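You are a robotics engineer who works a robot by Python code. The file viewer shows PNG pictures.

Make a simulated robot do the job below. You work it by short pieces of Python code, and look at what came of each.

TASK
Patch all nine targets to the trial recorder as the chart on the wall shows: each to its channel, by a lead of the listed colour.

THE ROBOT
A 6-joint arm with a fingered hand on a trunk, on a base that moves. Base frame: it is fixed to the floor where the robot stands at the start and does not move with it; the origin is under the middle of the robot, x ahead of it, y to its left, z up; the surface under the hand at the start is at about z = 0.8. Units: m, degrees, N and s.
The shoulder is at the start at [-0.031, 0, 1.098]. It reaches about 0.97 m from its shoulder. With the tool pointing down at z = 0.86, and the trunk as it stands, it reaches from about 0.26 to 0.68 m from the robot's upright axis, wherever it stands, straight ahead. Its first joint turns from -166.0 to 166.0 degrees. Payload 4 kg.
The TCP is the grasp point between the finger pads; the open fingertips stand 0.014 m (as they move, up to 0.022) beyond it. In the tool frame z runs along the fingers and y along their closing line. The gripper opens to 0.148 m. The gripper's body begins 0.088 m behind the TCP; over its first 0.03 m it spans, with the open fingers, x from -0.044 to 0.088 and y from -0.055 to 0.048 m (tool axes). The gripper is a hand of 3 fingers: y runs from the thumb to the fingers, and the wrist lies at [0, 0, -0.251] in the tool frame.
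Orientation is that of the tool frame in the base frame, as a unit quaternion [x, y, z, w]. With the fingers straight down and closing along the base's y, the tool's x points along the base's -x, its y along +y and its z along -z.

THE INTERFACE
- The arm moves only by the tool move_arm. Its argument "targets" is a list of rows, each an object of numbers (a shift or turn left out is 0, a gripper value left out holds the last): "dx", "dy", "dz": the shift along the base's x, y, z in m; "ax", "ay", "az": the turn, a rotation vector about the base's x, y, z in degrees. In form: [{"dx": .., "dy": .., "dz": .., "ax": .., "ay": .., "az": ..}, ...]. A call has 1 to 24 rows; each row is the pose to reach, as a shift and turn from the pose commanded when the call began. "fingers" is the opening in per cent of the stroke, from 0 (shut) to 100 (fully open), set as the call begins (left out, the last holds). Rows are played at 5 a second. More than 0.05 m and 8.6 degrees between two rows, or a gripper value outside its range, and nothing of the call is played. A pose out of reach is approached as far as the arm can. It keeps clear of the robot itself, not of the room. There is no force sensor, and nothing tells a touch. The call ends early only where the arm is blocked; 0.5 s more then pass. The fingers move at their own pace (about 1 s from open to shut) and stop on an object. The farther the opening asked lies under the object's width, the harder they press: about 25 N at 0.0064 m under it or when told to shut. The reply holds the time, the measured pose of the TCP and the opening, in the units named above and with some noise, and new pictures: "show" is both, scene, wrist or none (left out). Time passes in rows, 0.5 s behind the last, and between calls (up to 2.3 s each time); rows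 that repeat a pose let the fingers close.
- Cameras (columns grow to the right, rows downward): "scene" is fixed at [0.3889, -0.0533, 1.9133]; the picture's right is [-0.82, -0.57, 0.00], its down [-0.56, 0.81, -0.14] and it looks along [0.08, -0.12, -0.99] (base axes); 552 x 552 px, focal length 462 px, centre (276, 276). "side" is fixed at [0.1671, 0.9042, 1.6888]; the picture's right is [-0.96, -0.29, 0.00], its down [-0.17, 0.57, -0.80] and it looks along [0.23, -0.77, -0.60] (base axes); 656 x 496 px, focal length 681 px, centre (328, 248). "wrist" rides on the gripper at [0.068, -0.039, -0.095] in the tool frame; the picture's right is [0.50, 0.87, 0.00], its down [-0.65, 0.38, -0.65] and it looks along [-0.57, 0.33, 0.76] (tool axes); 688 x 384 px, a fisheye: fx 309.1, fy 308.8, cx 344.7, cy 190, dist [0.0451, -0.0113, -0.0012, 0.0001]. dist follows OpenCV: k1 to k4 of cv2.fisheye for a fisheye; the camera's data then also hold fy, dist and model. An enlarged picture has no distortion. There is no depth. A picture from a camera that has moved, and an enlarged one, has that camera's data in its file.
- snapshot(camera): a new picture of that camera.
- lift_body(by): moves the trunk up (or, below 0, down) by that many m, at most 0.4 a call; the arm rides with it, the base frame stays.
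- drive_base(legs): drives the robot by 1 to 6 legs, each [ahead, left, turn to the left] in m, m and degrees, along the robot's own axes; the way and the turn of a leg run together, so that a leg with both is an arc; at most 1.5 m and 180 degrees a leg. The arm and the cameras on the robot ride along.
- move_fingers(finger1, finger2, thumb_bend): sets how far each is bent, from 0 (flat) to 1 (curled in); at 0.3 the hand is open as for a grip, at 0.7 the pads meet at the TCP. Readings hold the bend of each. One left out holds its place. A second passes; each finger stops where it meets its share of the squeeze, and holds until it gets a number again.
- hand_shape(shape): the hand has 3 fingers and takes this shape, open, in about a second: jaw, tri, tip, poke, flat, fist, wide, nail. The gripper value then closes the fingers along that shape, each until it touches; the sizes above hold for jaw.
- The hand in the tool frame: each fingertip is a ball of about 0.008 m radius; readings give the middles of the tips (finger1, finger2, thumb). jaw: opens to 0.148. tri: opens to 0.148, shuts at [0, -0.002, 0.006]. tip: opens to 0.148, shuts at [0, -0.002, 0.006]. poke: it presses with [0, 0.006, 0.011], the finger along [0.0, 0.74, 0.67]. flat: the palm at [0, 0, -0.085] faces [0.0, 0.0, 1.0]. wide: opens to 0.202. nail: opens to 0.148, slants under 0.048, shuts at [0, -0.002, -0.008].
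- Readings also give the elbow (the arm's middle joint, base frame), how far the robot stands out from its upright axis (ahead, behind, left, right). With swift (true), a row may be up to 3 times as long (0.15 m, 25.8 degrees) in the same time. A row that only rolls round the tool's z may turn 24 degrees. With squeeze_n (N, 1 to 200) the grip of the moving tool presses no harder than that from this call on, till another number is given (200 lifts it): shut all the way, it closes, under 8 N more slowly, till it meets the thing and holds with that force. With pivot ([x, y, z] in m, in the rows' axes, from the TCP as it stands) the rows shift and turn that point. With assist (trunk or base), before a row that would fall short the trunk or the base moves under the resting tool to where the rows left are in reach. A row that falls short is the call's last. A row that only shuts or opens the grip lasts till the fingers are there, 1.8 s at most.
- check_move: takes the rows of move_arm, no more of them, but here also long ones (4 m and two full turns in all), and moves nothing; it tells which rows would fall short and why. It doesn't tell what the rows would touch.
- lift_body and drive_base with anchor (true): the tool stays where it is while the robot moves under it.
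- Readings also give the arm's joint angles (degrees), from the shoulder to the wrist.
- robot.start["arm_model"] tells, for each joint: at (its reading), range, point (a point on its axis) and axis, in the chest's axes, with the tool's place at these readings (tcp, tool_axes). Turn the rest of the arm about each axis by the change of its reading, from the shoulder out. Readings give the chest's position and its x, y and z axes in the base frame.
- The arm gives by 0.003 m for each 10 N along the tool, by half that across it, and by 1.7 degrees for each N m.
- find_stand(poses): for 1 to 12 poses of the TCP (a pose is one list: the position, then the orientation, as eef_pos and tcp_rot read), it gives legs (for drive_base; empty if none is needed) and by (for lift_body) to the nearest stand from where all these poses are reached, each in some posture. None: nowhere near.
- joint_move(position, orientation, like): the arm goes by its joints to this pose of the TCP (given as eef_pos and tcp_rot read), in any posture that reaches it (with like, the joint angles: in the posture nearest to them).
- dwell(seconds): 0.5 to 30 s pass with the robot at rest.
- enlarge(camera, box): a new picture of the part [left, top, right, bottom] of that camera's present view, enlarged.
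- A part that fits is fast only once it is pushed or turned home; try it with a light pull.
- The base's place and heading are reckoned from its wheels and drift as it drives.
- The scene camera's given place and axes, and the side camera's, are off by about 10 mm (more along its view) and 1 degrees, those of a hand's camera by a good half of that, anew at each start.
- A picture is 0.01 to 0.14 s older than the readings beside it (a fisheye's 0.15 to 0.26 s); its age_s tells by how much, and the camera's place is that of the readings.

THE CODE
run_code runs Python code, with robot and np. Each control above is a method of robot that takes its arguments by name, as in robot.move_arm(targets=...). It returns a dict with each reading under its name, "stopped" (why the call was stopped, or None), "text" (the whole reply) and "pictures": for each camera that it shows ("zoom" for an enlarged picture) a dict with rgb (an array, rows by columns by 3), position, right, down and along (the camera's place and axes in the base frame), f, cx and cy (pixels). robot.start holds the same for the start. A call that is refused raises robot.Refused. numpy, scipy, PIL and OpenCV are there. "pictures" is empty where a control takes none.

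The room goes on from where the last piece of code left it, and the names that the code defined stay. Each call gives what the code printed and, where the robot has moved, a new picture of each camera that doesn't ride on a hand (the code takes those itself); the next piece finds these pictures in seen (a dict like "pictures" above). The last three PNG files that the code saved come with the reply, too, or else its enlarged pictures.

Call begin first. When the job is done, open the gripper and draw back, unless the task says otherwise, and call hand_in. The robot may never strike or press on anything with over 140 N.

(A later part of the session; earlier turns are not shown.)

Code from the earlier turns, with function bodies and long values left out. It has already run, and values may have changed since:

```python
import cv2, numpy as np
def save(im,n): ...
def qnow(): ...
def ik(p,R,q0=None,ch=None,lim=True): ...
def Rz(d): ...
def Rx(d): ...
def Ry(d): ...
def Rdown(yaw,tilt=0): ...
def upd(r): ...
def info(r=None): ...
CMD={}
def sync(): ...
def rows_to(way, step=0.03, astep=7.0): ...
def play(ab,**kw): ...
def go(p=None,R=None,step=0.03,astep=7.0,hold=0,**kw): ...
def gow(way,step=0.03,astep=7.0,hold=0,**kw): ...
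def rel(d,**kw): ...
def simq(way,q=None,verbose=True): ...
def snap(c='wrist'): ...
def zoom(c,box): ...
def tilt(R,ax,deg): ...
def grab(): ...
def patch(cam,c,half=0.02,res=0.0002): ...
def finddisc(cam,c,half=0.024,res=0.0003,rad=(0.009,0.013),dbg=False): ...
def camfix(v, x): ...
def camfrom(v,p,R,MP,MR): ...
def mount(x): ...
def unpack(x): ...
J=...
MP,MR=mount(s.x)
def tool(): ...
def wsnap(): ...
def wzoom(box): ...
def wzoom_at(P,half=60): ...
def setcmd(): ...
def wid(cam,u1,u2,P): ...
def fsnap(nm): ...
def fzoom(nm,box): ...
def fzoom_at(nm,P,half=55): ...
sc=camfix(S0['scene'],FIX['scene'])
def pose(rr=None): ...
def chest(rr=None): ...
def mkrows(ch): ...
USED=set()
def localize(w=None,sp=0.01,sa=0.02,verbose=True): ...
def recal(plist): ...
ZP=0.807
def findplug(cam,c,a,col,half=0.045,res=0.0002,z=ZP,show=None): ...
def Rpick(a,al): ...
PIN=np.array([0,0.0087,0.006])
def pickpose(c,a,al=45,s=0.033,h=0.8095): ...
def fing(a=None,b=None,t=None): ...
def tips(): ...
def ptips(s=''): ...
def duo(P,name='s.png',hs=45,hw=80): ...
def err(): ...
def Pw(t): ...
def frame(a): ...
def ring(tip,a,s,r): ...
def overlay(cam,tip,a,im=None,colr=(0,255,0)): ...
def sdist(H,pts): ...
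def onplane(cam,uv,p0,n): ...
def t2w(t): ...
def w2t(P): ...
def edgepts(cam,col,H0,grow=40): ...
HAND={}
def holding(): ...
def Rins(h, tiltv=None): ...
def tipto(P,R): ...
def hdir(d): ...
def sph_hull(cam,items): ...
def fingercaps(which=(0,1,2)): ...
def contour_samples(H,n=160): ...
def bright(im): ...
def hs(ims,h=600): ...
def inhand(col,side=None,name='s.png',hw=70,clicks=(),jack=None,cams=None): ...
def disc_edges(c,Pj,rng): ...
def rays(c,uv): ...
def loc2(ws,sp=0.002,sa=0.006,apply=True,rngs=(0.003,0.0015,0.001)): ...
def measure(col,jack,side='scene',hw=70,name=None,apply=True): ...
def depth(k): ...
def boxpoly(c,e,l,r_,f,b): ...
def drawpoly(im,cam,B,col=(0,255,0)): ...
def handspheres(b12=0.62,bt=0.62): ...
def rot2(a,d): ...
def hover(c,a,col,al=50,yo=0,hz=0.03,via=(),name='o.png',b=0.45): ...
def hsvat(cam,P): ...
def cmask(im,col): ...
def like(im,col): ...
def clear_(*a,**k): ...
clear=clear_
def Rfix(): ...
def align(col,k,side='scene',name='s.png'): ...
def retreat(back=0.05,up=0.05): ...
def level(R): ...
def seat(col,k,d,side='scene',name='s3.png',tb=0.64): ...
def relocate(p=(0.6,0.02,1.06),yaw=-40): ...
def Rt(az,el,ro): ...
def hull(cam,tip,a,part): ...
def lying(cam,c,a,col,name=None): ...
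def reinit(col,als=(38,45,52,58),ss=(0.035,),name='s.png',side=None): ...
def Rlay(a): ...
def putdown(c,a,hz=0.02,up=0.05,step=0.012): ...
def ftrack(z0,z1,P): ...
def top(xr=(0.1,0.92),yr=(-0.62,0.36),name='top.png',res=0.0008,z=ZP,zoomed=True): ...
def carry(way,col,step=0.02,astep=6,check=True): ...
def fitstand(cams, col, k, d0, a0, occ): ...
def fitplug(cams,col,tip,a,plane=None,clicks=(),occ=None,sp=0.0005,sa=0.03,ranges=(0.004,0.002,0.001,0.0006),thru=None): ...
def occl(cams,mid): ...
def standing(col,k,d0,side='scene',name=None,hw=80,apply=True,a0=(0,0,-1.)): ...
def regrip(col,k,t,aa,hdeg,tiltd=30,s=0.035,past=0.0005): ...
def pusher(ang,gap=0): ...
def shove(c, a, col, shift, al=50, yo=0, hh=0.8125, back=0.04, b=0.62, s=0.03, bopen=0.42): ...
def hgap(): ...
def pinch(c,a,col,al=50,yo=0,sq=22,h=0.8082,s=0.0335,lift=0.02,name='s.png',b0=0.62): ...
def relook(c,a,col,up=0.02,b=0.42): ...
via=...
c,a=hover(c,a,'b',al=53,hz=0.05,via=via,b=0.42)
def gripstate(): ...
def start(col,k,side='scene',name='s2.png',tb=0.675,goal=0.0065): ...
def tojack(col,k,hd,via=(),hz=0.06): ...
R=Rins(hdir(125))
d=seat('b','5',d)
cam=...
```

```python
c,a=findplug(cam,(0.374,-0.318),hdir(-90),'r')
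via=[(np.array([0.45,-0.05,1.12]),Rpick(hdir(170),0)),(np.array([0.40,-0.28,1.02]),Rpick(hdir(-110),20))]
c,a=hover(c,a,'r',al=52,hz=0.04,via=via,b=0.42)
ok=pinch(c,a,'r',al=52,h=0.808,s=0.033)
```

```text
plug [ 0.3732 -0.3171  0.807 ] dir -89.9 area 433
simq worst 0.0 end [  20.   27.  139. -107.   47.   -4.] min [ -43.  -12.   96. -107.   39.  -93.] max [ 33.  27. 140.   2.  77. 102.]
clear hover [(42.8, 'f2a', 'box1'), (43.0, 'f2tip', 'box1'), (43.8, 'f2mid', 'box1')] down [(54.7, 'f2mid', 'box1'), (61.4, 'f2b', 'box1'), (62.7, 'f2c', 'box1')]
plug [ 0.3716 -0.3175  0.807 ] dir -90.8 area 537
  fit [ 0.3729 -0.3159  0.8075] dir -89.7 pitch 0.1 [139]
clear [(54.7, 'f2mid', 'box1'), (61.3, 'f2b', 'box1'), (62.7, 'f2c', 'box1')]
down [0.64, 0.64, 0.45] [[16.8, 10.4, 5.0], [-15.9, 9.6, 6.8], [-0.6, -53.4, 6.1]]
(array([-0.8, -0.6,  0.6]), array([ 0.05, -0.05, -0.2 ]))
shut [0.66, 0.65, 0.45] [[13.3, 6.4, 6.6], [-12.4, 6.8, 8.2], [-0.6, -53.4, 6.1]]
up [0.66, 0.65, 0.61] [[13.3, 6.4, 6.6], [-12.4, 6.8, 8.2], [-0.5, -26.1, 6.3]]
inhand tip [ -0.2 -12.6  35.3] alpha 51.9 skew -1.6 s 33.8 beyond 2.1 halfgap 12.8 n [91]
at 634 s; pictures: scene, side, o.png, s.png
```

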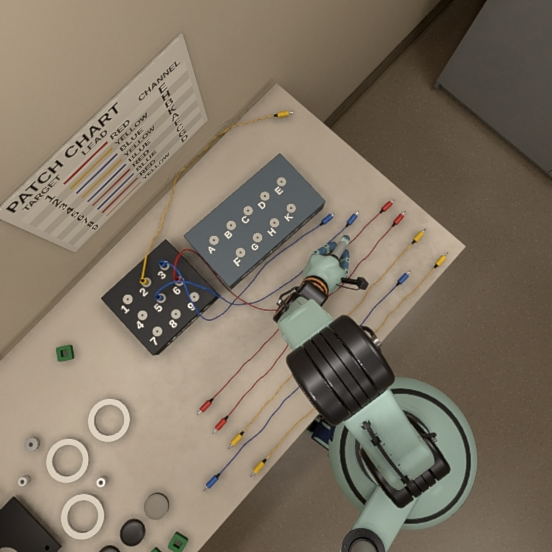

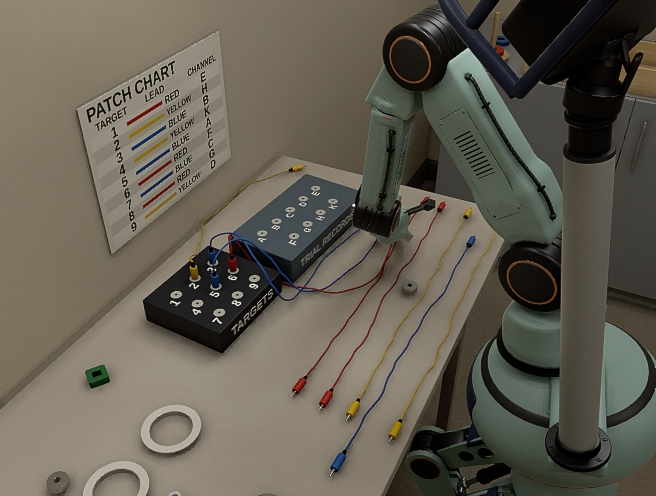

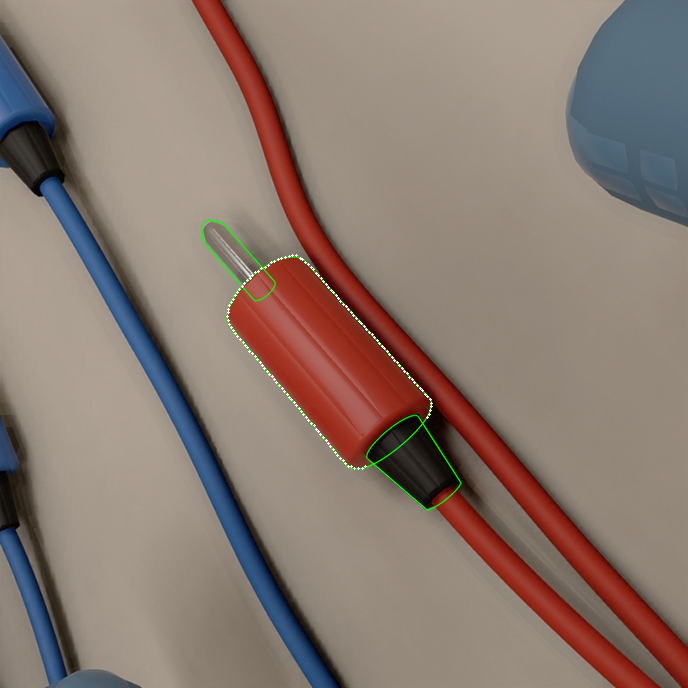

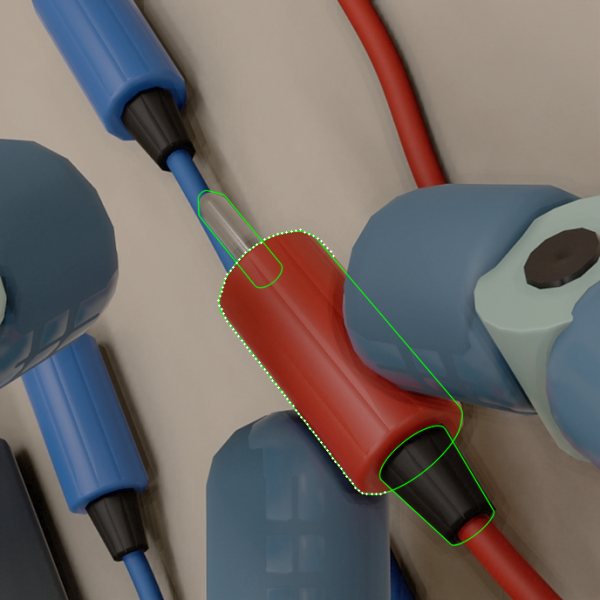

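```python
way=[(np.array([0.40,-0.31,0.92]),Rpick(hdir(-95),40)),(np.array([0.50,-0.26,1.08]),Rpick(hdir(-130),0)),(np.array([0.61,-0.20,1.24]),Rpick(hdir(-160),-28)),(np.array([0.735,-0.18,1.20]),Rpick(hdir(-170),-35))]
carry(way,'r',step=0.025);i1=fsnap('side')['rgb'];i2=wsnap()['rgb']
carry([(np.array([0.74,-0.19,1.02]),Rpick(hdir(-165),-35))],'r',step=0.02)
inhand('r',name=None);save(hs([i1,i2],420),'s.png');save(wsnap()['rgb'],'w.png')
```

```text
simq worst 0.0 end [ 25.  20.  57.  25.  65. -38.] min [ 22.   5.  57. -94.  37. -88.] max [ 36.  20. 137.  29.  82. -22.]
min clear (48.7, 'f2mid', 'box1')
carried [0.68, 0.67, 0.61] [[9.8, 6.5, 6.5], [-10.1, 6.7, 7.0], [-0.2, -24.5, 6.0]]
simq worst 0.0 end [ 25.  24.  79.  38.  45. -61.] min [ 25.  19.  63.  27.  45. -61.] max [ 25.  24.  79.  38.  60. -42.]
min clear (54.3, 'f2mid', 'wall')
carried [0.68, 0.67, 0.61] [[9.8, 6.5, 6.5], [-10.1, 6.7, 7.0], [-0.2, -24.5, 6.0]]
inhand tip [ -0.2 -12.6  35.3] alpha 51.9 skew -0.0 s 34.3 beyond 2.5 halfgap 10.0 n [0]
at 643 s; pictures: scene, side, s.png, w.png
```

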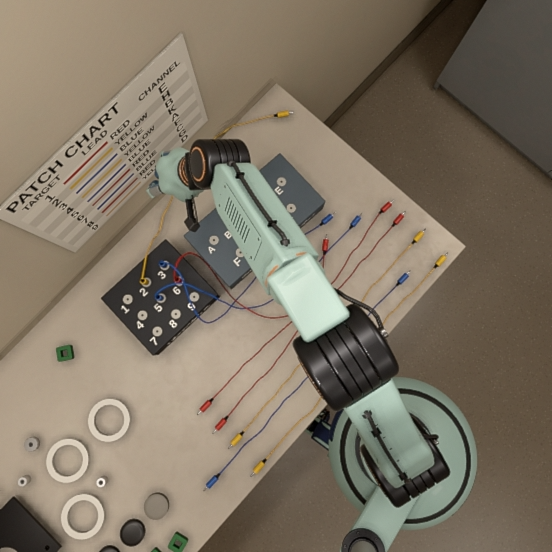

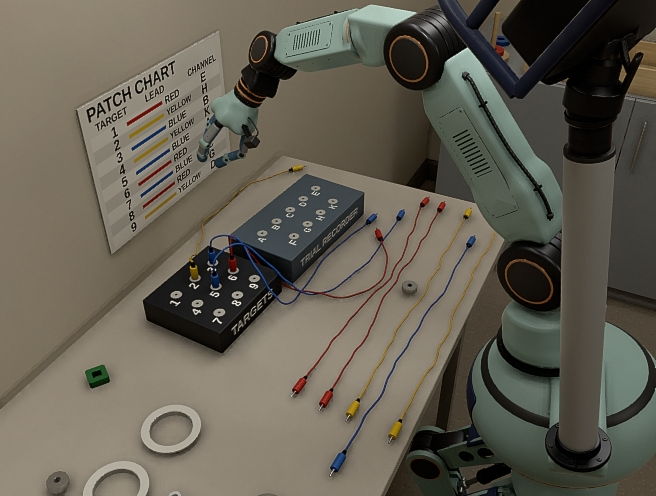

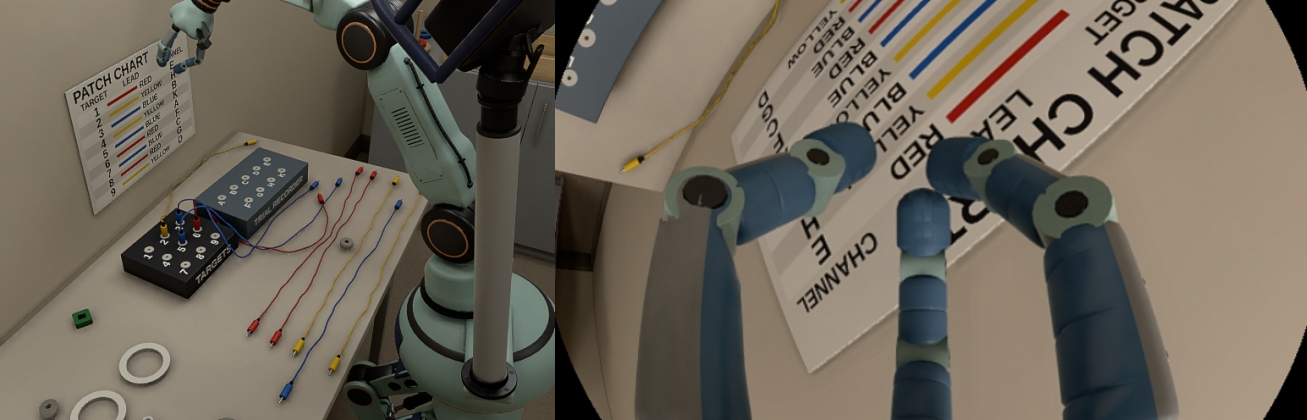

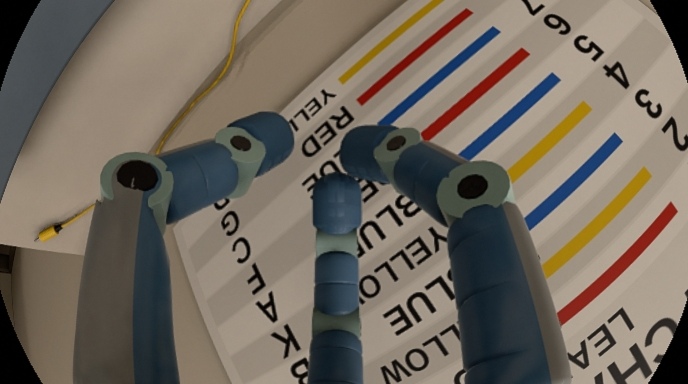

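```python
def holding(): return hgap()>0.0110
def pinch(c,a,col,al=50,yo=0,sq=24,h=0.808,s=0.033,lift=0.02,name='s.png',b0=0.62):
    c=np.array([c[0],c[1],ZP]);a=rot2(a,0);R=Rpick(rot2(a,yo),al);P=c-a*(s-0.028);P[2]=h;p=P-R@PIN
    print('clear',clear(p,R,b0,0.45))
    fing(b0,b0)
    gow([(p+[0,0,max(0.02,CMD['p'][2]-p[2])],R),(p+[0,0,0.02],R)],step=0.015,squeeze_n=sq);go(p+[0,0,0.003],R,step=0.006,hold=1)
    fing(0.642,0.642);go(p,R,hold=2);ptips('down');print(err())
    fing(0.7,0.7);ptips('shut')
    if hgap()>0.0124: fing(0.7,0.7);ptips('again')
    rel((0,0,lift),step=0.004,hold=1);fing(t=0.61);ptips('up')
    if not holding(): print('NOT HOLDING');save(wsnap()['rgb'],name);return False
    reinit(col,als=(al-4,al+1),ss=(s,),name=name);return True
gow([(np.array([0.6,-0.3,1.1]),Rpick(hdir(-150),-10)),(np.array([0.36,-0.56,1.05]),Rpick(hdir(-140),0))],hold=2)
cam=top((0.28,0.60),(-0.52,-0.08),res=0.0004)
```

```text
at 648 s; pictures: scene, side, top.png
```

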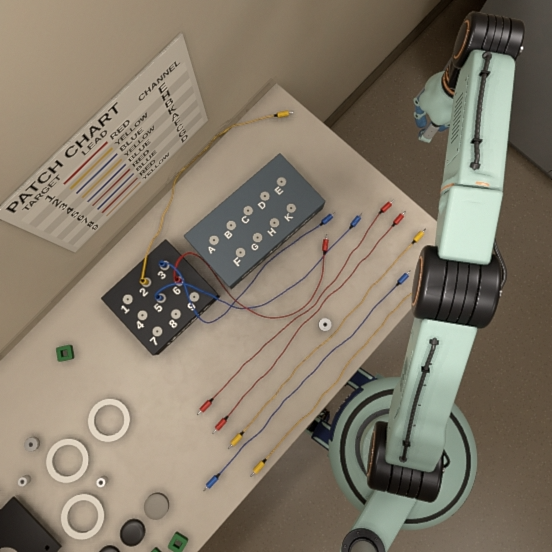

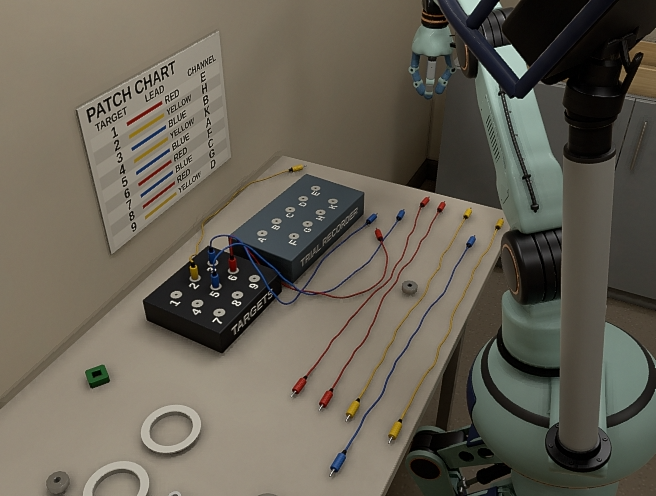

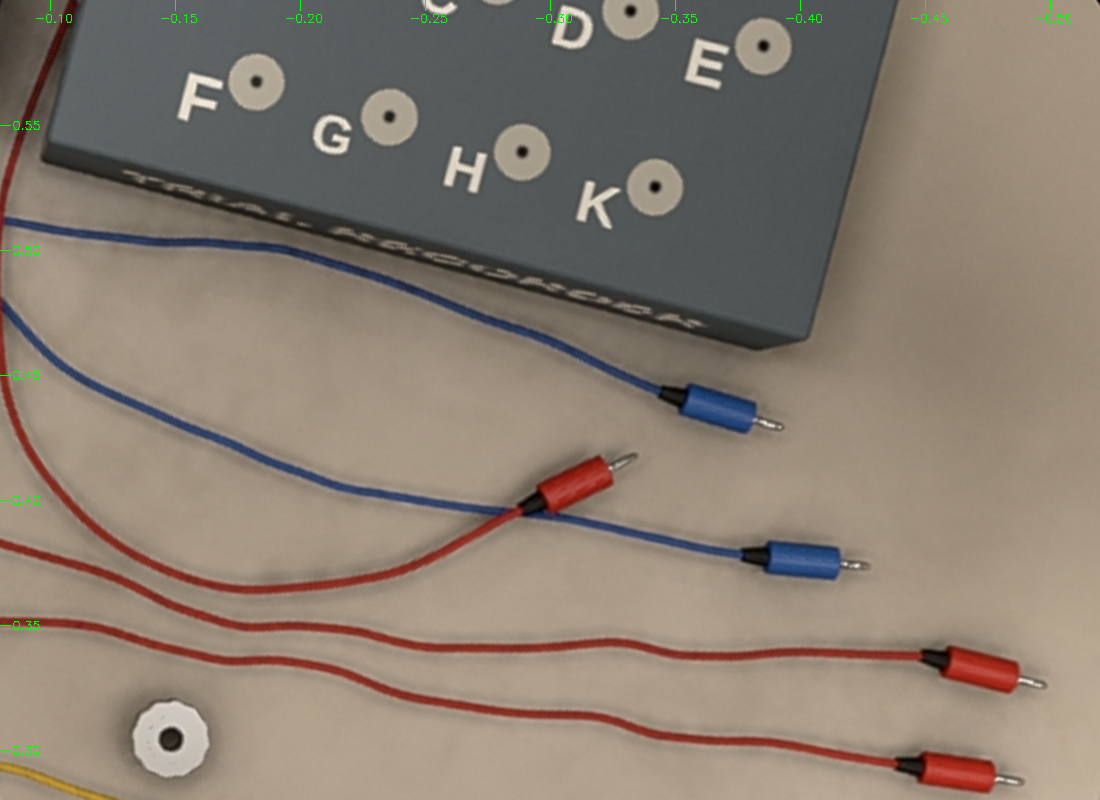

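```python
import inspect
names=[n for n,v in list(globals().items()) if inspect.isfunction(v)]
print(names)
cam=top()
```

```text
['proj', 'ray', 'atz', 'tri', 'ortho', 'save', 'least_squares', 'fk_chest', 'chest', 'fk', 'qnow', 'ik', 'pose', 'Rz', 'Rx', 'Ry', 'Rdown', 'upd', 'info', 'sync', 'rows_to', 'mkrows', 'play', 'go', 'gow', 'rel', 'simq', 'snap', 'zoom', 'tilt', 'grab', 'patch', 'finddisc', 'camfix', 'camfrom', 'mount', 'unpack', 'tool', 'wsnap', 'wzoom', 'wzoom_at', 'setcmd', 'wid', 'fsnap', 'fzoom', 'fzoom_at', 'localize', 'recal', 'cmask', 'findplug', 'Rpick', 'pickpose', 'fing', 'tips', 'ptips', 'duo', 'err', 'Pw', 'frame', 'ring', 'hull', 'overlay', 'sdist', 'onplane', 't2w', 'w2t', 'edgepts', 'fitplug', 'inhand', 'holding', 'Rins', 'tipto', 'hdir', 'map_coordinates', 'gaussian_filter', 'gaussian_filter1d', 'like', 'sph_hull', 'fingercaps', 'contour_samples', 'bright', 'hs', 'disc_edges', 'rays', 'loc2', 'measure', 'depth', 'standing', 'boxpoly', 'drawpoly', 'handspheres', 'clear', 'lying', 'rot2', 'hover', 'pinch', 'hsvat', 'clear_', '_clear', 'Rfix', 'align', 'start', 'seat', 'retreat', 'level', 'relocate', 'Rt', 'reinit', 'Rlay', 'putdown', 'ftrack', 'top', 'carry', 'fitstand', 'occl', 'regrip', 'pusher', 'shove', 'hgap', 'relook', 'gripstate', 'tojack']
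at 648 s; pictures: top.png
```

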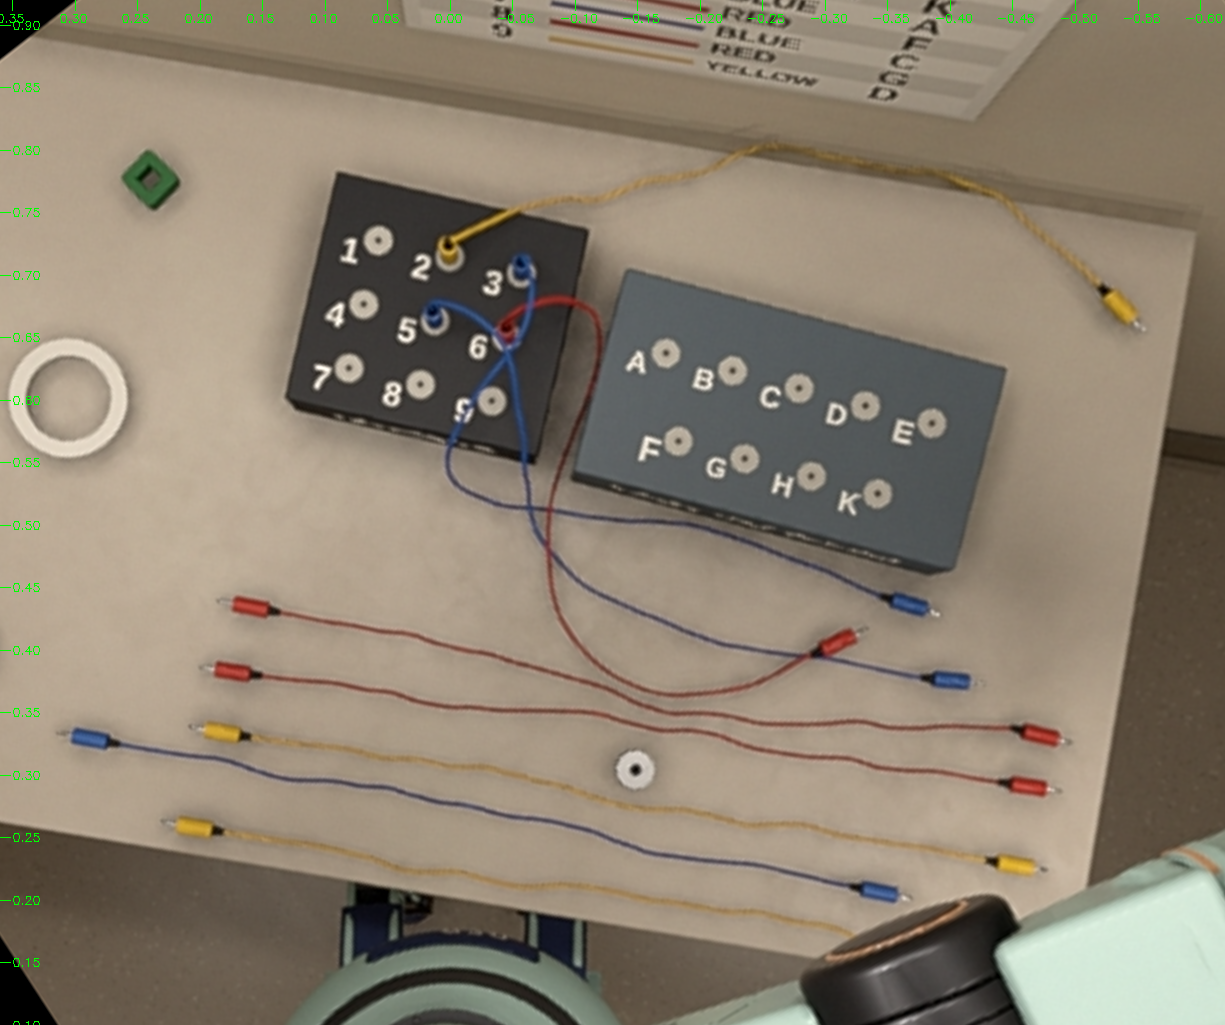

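```python
cam=top((0.3,0.7),(-0.5,-0.1),res=0.0005,name=None)
c,a=findplug(cam,(0.406,-0.310),hdir(-62),'r')
for yo in [0,-12,-25]:
  for al in [52,45]:
    p,R=pickpose(c,rot2(a,yo),al=al,s=0.035,h=0.808)
    print(yo,al,end=' ');simq([((0.42,-0.4,1.0),Rpick(hdir(-110),20)),(p+[0,0,0.08],R),(p,R)])
print(HAND['tip'],HAND['a'])
```

```text
plug [ 0.4063 -0.3096  0.807 ] dir -64.3 area 389
0 52 simq worst 3.0 end [  27.   26.  146. -146.   51.    6.] min [  27.    5.   64. -146.   23. -111.] max [ 64.  31. 147.   6.  78.   6.]
0 45 simq worst 0.0 end [  30.   22.  144. -147.   38.    3.] min [  30.    5.   64. -147.   20. -111.] max [ 64.  31. 145.   6.  78.   3.]
-12 52 simq worst 0.0 end [  21.   26.  141. -124.   47.    0.] min [  21.    7.   64. -124.   30. -111.] max [ 64.  31. 142.   6.  78.   0.]
-12 45 simq worst 0.0 end [  25.   23.  140. -123.   37.   -6.] min [  25.    7.   64. -123.   27. -111.] max [ 64.  31. 140.   6.  78.  -6.]
-25 52 simq worst 0.0 end [  18.   28.  134. -102.   47.   -9.] min [  18.    9.   64. -102.   38. -111.] max [ 64.  31. 135.   6.  78.  -9.]
-25 45 simq worst 0.0 end [ 21.  24. 133. -98.  38. -17.] min [  21.    9.   64.  -98.   35. -111.] max [ 64.  31. 134.   6.  78. -17.]
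[-0.0002 -0.0126  0.0353] [-0.     -0.6175  0.7866]
at 648 s; pictures: 880_zoom.png
```

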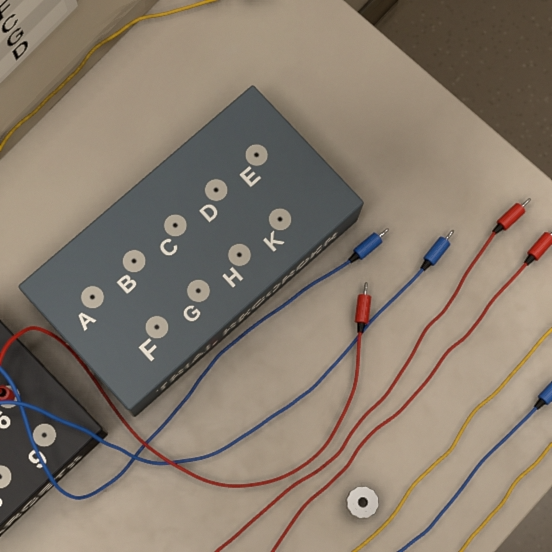

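```python
p,R=pickpose(c,rot2(a,-12),al=52,s=0.035,h=0.808)
Ri=Rins(hdir(-135))
wv,qs=simq([((0.42,-0.4,1.0),Rpick(hdir(-110),20)),(p+[0,0,0.08],R),(p,R),(p+[0,0,0.05],R),((0.46,-0.29,0.93),Rpick(hdir(-110),15)),(tipto(J['F']+[0,0,0.06],Ri),Ri),(tipto(J['F'],Ri),Ri)])
print(qs[::3].round())
c,a=hover(c,a,'r',al=52,yo=-12,hz=0.04,via=[((0.42,-0.4,1.0),Rpick(hdir(-110),20))],b=0.42)
print(c,np.degrees(np.arctan2(a[1],a[0])))
```

```text
simq worst 0.0 end [  40.   22.  111.   60.   54. -128.] min [  21.    7.   64. -124.   30. -128.] max [ 64.  31. 142.  60.  78.   0.]
[[  64.   31.   64.    6.   78. -110.]
 [  49.   17.   91.   -8.   58. -109.]
 [  36.    7.  118.  -41.   34.  -85.]
 [  22.   11.  142. -112.   40.  -18.]
 [  21.   21.  142. -121.   45.   -5.]
 [  24.   11.  129.  -70.   30.  -50.]
 [  31.   14.  108.  -13.   48.  -92.]
 [  37.   14.  104.   23.   53. -108.]
 [  41.   16.  108.   55.   59. -120.]]
simq worst 0.0 end [  21.   26.  141. -124.   47.    0.] min [  21.    7.   64. -124.   30. -111.] max [ 64.  31. 142.   6.  78.   0.]
clear hover [(21.8, 'f2tip', 'box1'), (23.5, 'f2a', 'box1'), (26.7, 'f2dist', 'box1')] down [(40.4, 'f2mid', 'box1'), (42.5, 'thtip', 'box1'), (43.4, 'f2b', 'box1')]
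plug [ 0.4068 -0.3103  0.807 ] dir -64.5 area 411
  fit [ 0.4055 -0.3082  0.8072] dir -64.2 pitch -0.9 [140]
[ 0.4056 -0.3083  0.807 ] -64.16467534639152
at 653 s; pictures: scene, side, o.png
```

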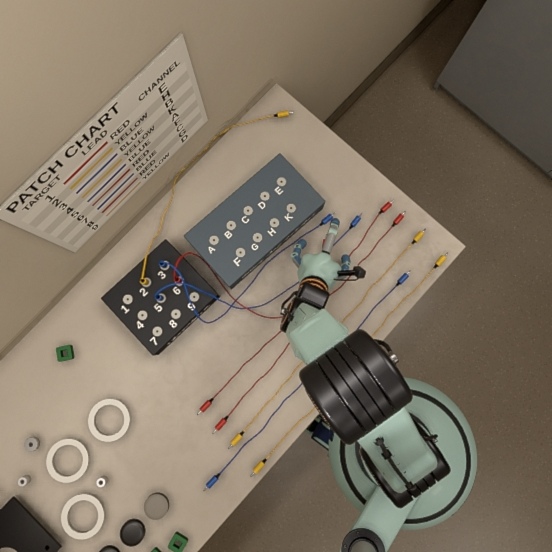

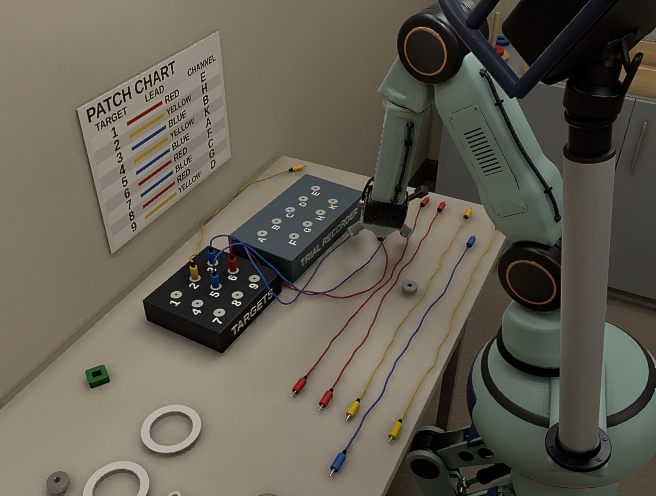

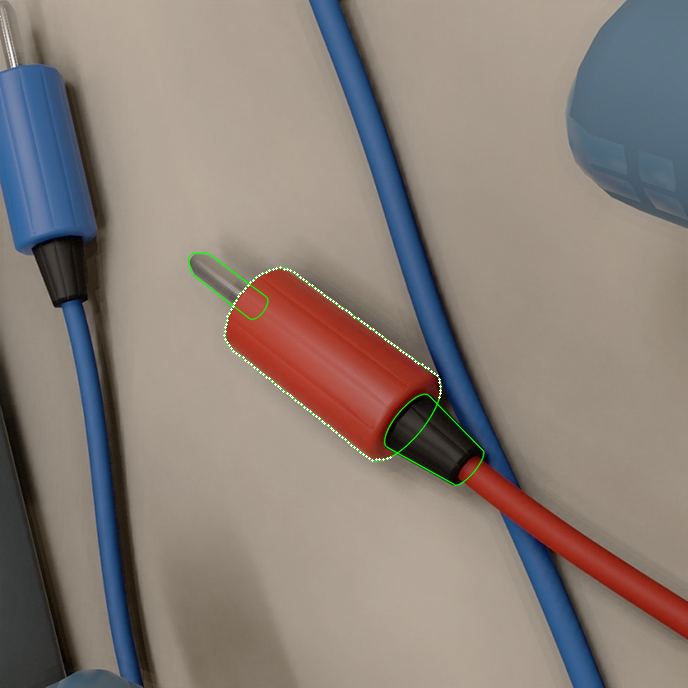

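```python
c,a=shove(c,a,'r',0.022*hdir(14),al=52,yo=-12,s=0.036)
print(c,np.degrees(np.arctan2(a[1],a[0])))
```

```text
clear [(43.4, 'f2mid', 'box1'), (45.2, 'thtip', 'box1'), (46.3, 'f2b', 'box1')] [(24.1, 'f2mid', 'box1')]
plug [ 0.4282 -0.3054  0.807 ] dir -58.1 area 403
  fit [ 0.4268 -0.3033  0.8066] dir -58.8 pitch 1.9 [141]
[ 0.4266 -0.3032  0.807 ] -58.849448108984554
at 662 s; pictures: scene, side, o.png
```

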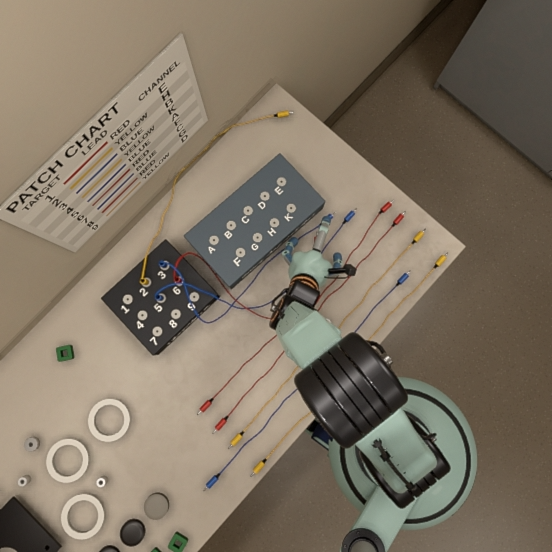

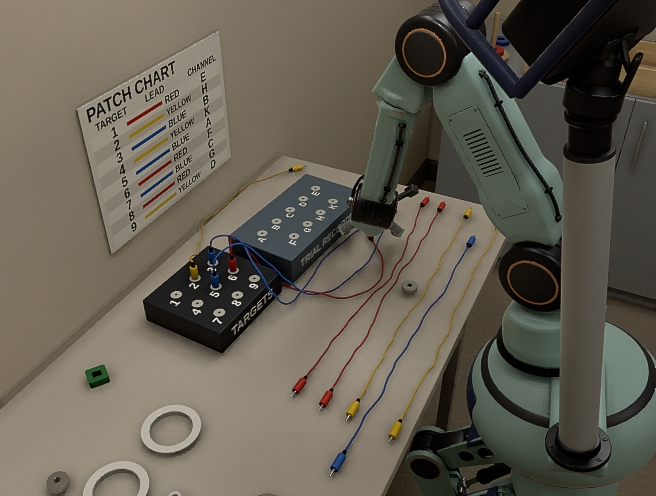

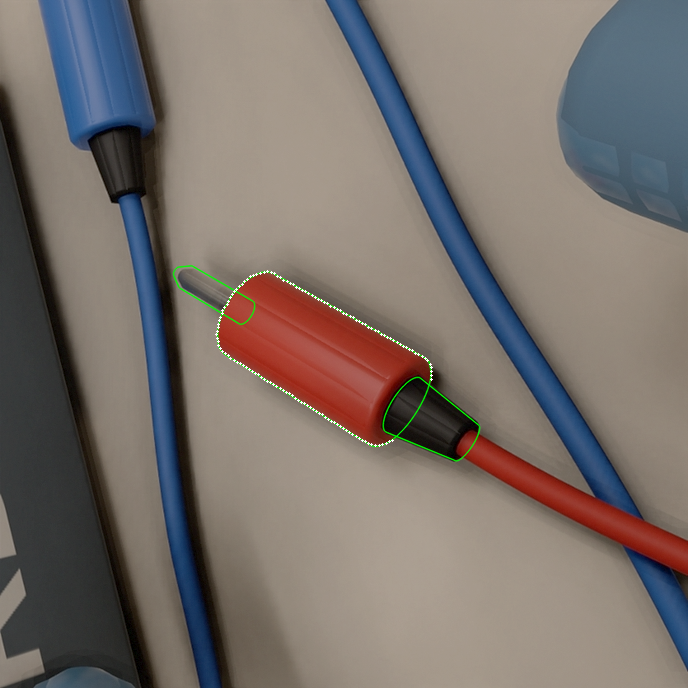

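```python
def spots(c,a,al=52,yo=0,s=0.033,half=0.05,res=0.0002,name='p.png',cam=None,bs=(0.62,0.642,0.675)):
    c=np.array([c[0],c[1],ZP]);a=rot2(a,0);R=Rpick(rot2(a,yo),al);P=c-a*(s-0.028);P[2]=0.808;p=P-R@PIN
    if cam is None: cam=camfrom(wzoom_at(c,150),CMD['p'],CMD['R'],MP,MR)
    im,g=patch(cam,np.array([c[0],c[1],0.802]),half,res);im=np.ascontiguousarray(im).copy()
    px=lambda Q:(int((Q[1]-c[1]-g[0])/res),int((Q[0]-c[0]-g[0])/res))
    for b,colr in zip(bs,[(255,255,0),(0,255,0),(0,255,255)]):
        for nm,t,r in handspheres(b,0.45):
            if nm in('f1tip','f2tip'): cv2.circle(im,px(p+R@t),int(0.0075/res),colr,1)
    cv2.line(im,px(c-0.024*a),px(c+0.028*a),(0,255,0),1)
    im=np.ascontiguousarray(im[::-1,::-1])
    if name: save(im,name)
    return im
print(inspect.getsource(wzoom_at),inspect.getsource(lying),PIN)
spots(c,a,52,-8);
```

```text
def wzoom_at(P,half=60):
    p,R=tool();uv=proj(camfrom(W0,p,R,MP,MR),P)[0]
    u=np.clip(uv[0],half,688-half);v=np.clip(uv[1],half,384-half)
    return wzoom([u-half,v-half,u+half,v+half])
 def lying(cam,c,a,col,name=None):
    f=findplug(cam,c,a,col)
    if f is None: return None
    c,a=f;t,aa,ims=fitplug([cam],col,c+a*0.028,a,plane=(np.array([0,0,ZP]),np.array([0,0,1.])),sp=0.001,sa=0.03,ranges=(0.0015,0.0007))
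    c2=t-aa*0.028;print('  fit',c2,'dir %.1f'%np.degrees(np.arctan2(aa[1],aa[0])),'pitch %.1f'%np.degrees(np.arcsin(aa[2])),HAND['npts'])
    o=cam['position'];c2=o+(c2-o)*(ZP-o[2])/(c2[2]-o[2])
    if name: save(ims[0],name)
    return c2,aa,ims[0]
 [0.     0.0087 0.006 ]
at 662 s; pictures: p.png
```

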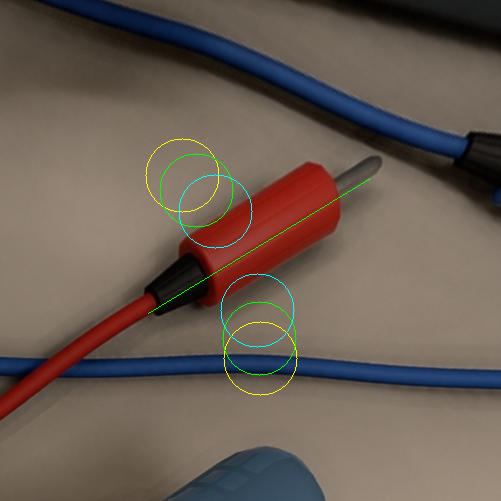

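```python
p,R=pickpose(c,rot2(a,-6),al=51,s=0.033,h=0.808)
wv,_=simq([(p+[0,0,0.02],R),(p,R)])
if wv<1:
    ok=pinch(c,a,'r',al=51,yo=-6,b0=0.645)
```

```text
simq worst 0.0 end [  24.   26.  143. -141.   47.    3.] min [  22.   20.  142. -141.   43.   -6.] max [  25.   26.  144. -127.   47.    3.]
clear [(17.7, 'thtip', 'box1'), (20.6, 'tha', 'box1'), (25.9, 'thdist', 'box1')]
down [0.65, 0.64, 0.45] [[15.7, 8.1, 6.6], [-16.0, 9.7, 5.9], [-0.9, -54.2, 5.1]]
(array([-0.5, -0.4,  0.9]), array([ 0.18, -0.23,  0.32]))
shut [0.71, 0.63, 0.45] [[4.8, 3.9, 5.3], [-18.5, 6.4, 10.1], [-0.9, -54.2, 5.1]]
up [0.69, 0.68, 0.61] [[9.3, 4.4, 5.8], [-9.3, 6.1, 7.4], [0.6, -25.3, 5.8]]
NOT HOLDING
at 671 s; pictures: scene, side, s.png
```

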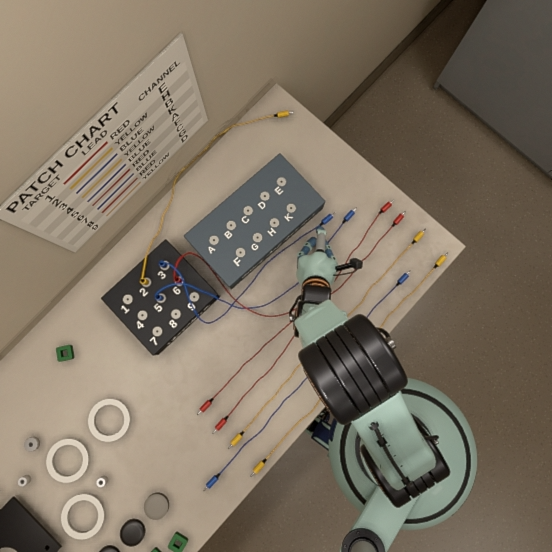

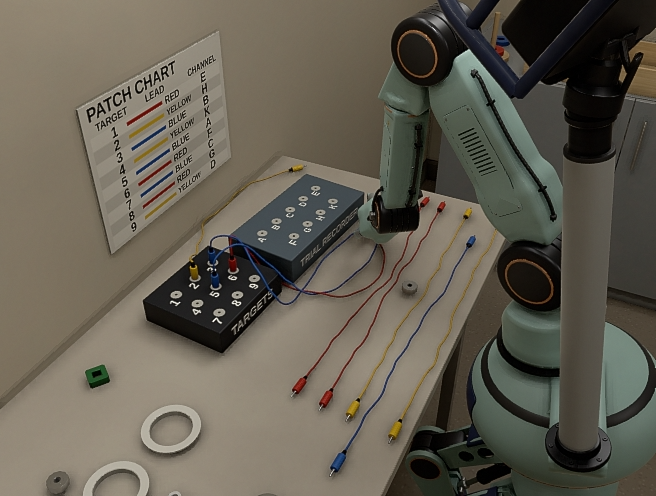

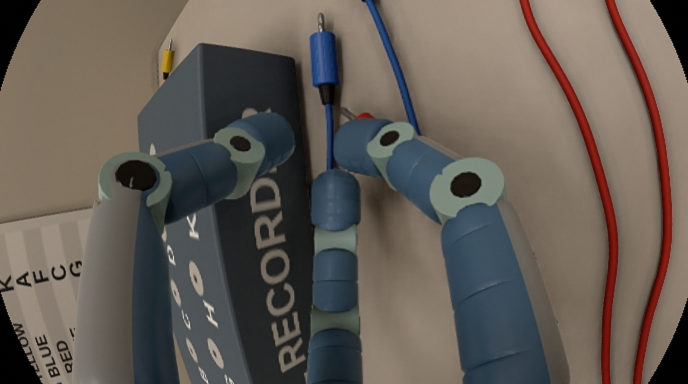

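```python
c,a=relook(c,a,'r')
im=spots(c,a,52,-6,name=None)
save(hs([im,wsnap()['rgb']],500),'p.png')
```

```text
plug [ 0.4192 -0.3166  0.807 ] dir -57.7 area 404
  fit [ 0.4179 -0.3147  0.8067] dir -58.3 pitch 1.8 [141]
at 675 s; pictures: scene, side, o.png, p.png
```

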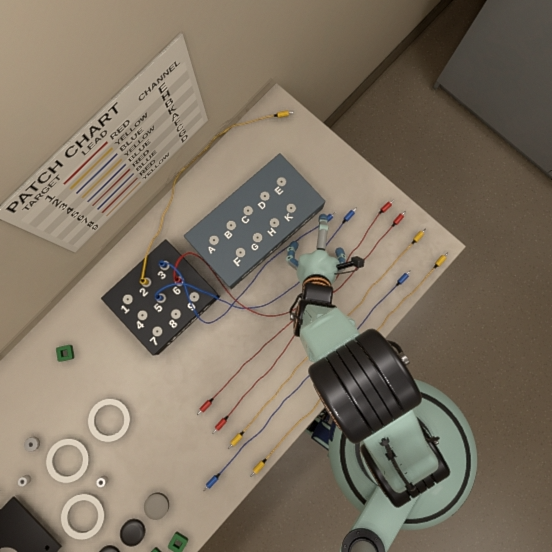

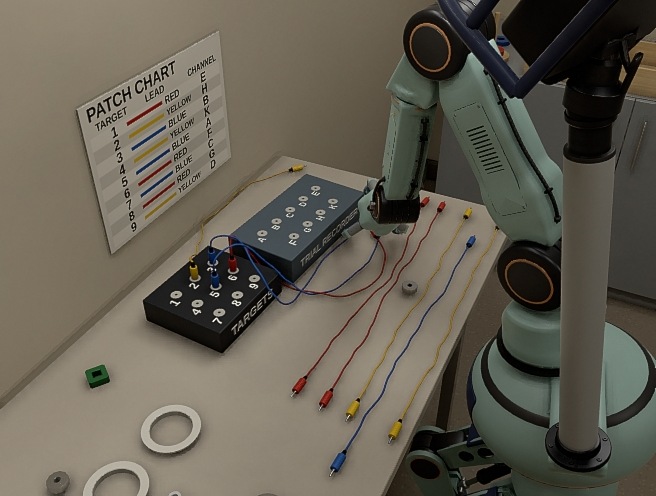

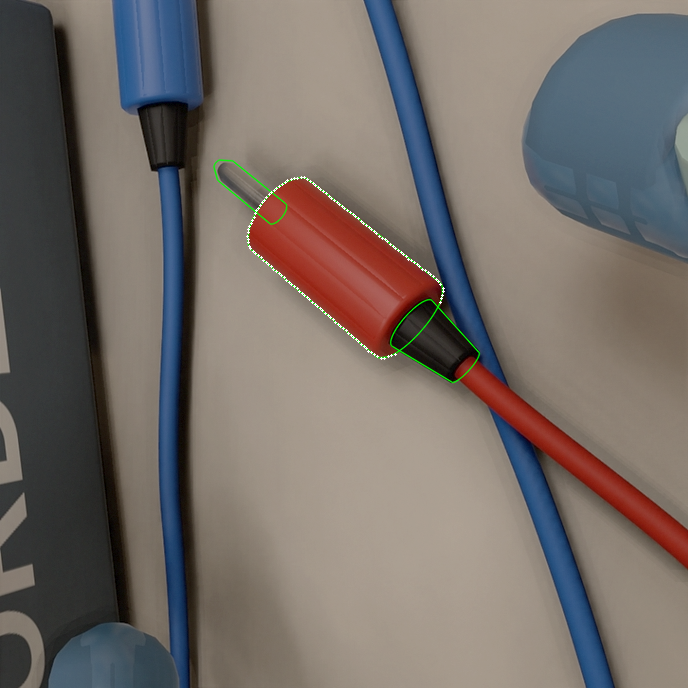

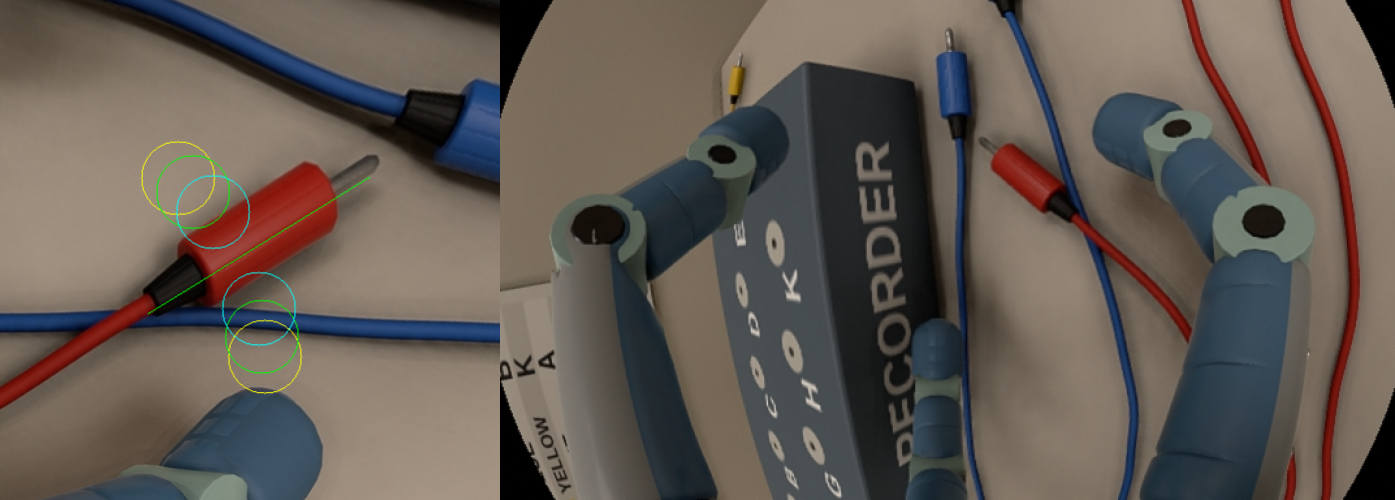

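```python
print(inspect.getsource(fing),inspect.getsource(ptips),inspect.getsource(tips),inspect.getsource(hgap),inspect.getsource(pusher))
c,a=shove(c,a,'r',0.017*hdir(20),al=50,yo=-12,s=0.038)
im=spots(c,a,52,-6)
```

```text
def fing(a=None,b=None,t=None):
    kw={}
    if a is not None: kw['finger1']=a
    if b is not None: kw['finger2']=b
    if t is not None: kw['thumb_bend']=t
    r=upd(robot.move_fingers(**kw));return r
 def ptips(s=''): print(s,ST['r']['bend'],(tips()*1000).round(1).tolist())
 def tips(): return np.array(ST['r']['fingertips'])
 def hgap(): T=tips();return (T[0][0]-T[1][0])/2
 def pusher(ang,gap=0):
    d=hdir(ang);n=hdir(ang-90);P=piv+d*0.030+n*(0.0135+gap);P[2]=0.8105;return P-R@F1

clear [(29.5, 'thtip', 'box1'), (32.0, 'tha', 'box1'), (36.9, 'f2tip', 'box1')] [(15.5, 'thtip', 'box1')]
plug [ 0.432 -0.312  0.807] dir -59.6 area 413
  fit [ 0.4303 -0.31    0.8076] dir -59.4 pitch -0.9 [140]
at 683 s; pictures: scene, side, o.png, p.png
```

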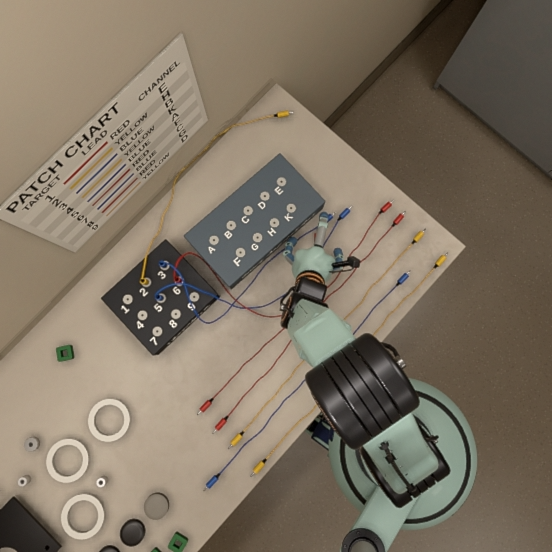

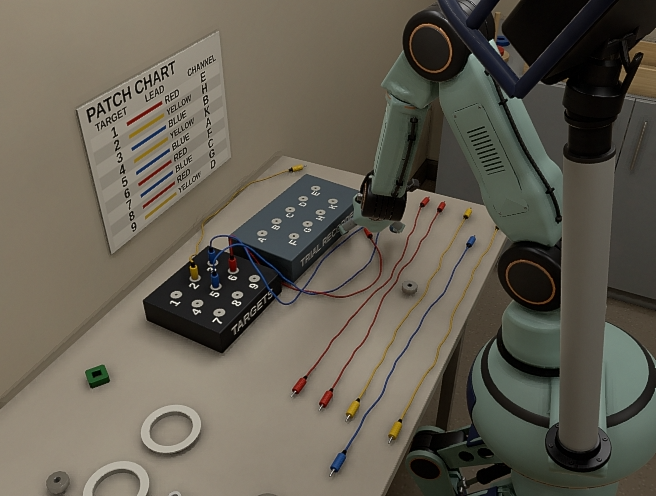

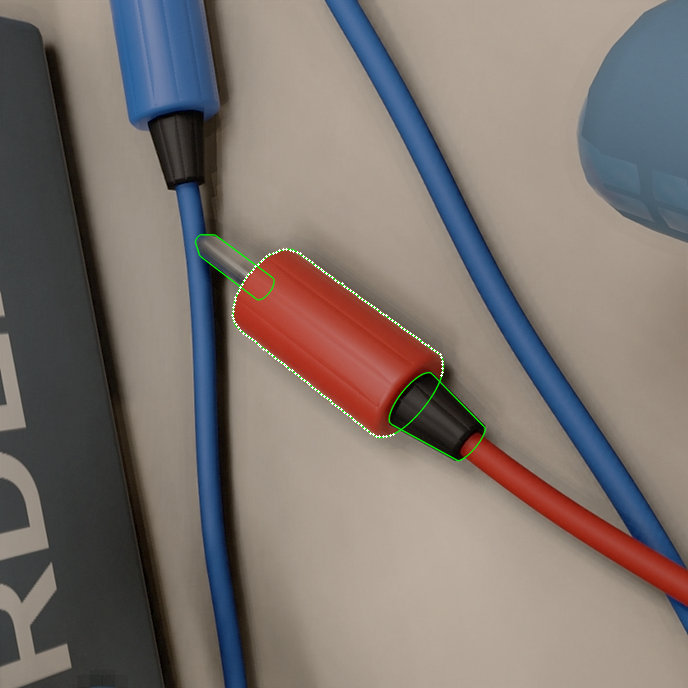

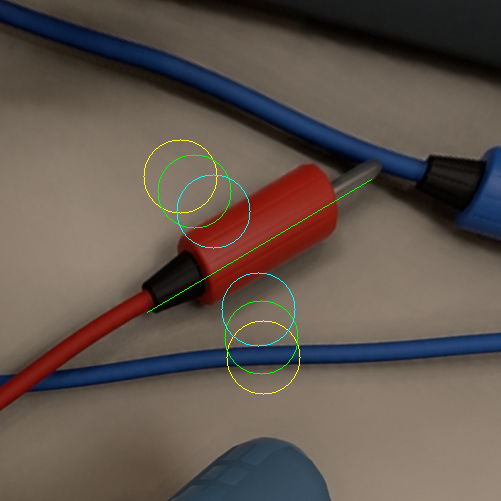

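```python
def nudge(P0,P1,hd,al=20,h=0.8087,up=0.04,b=0.69):
    R=Rpick(hdir(hd),al);T=np.array([0,0.005,0.006])
    p0=np.array([P0[0],P0[1],h])-R@T;p1=np.array([P1[0],P1[1],h])-R@T
    print('clear',clear(p0,R,b,0.55),clear(p1,R,b,0.55,n=1))
    wv,_=simq([(p0+[0,0,0.035],R),(p0,R),(p1,R)])
    if wv>1: raise RuntimeError('unreachable')
    fing(b,b,0.55);gow([(p0+[0,0,max(0.035,CMD['p'][2]-p0[2])],R),(p0+[0,0,0.012],R)],step=0.015);go(p0,R,step=0.005,hold=1)
    go(p1,R,step=0.005,hold=1);rel((0,0,up),step=0.012,hold=0)
nudge((0.412,-0.343),(0.388,-0.343),-85)
c,a=hover(c,a,'r',al=50,yo=-6,hz=0.045,b=0.45)
im=spots(c,a,52,-6,half=0.08,res=0.0003)
```

```text
clear [(15.0, 'f2mid', 'box1'), (19.5, 'f2c', 'box1'), (22.8, 'f2b', 'box1')] [(38.2, 'f2mid', 'box1')]
simq worst 0.0 end [  41.   21.  125.  -31.   14. -105.] min [  27.   15.  121. -115.   14. -113.] max [ 41.  23. 137. -22.  28. -21.]
simq worst 0.0 end [  25.   25.  142. -140.   45.    2.] min [  25.   10.  129. -140.   14.  -85.] max [ 38.  25. 143. -54.  45.   2.]
clear hover [(9.5, 'f2tip', 'box1'), (12.2, 'f2a', 'box1'), (16.3, 'f2dist', 'box1')] down [(12.6, 'thtip', 'box1'), (15.3, 'tha', 'box1'), (20.5, 'thdist', 'box1')]
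plug [ 0.4314 -0.3117  0.807 ] dir -59.5 area 417
  fit [ 0.43   -0.3101  0.8074] dir -59.1 pitch -0.9 [140]
at 694 s; pictures: scene, side, o.png, p.png
```

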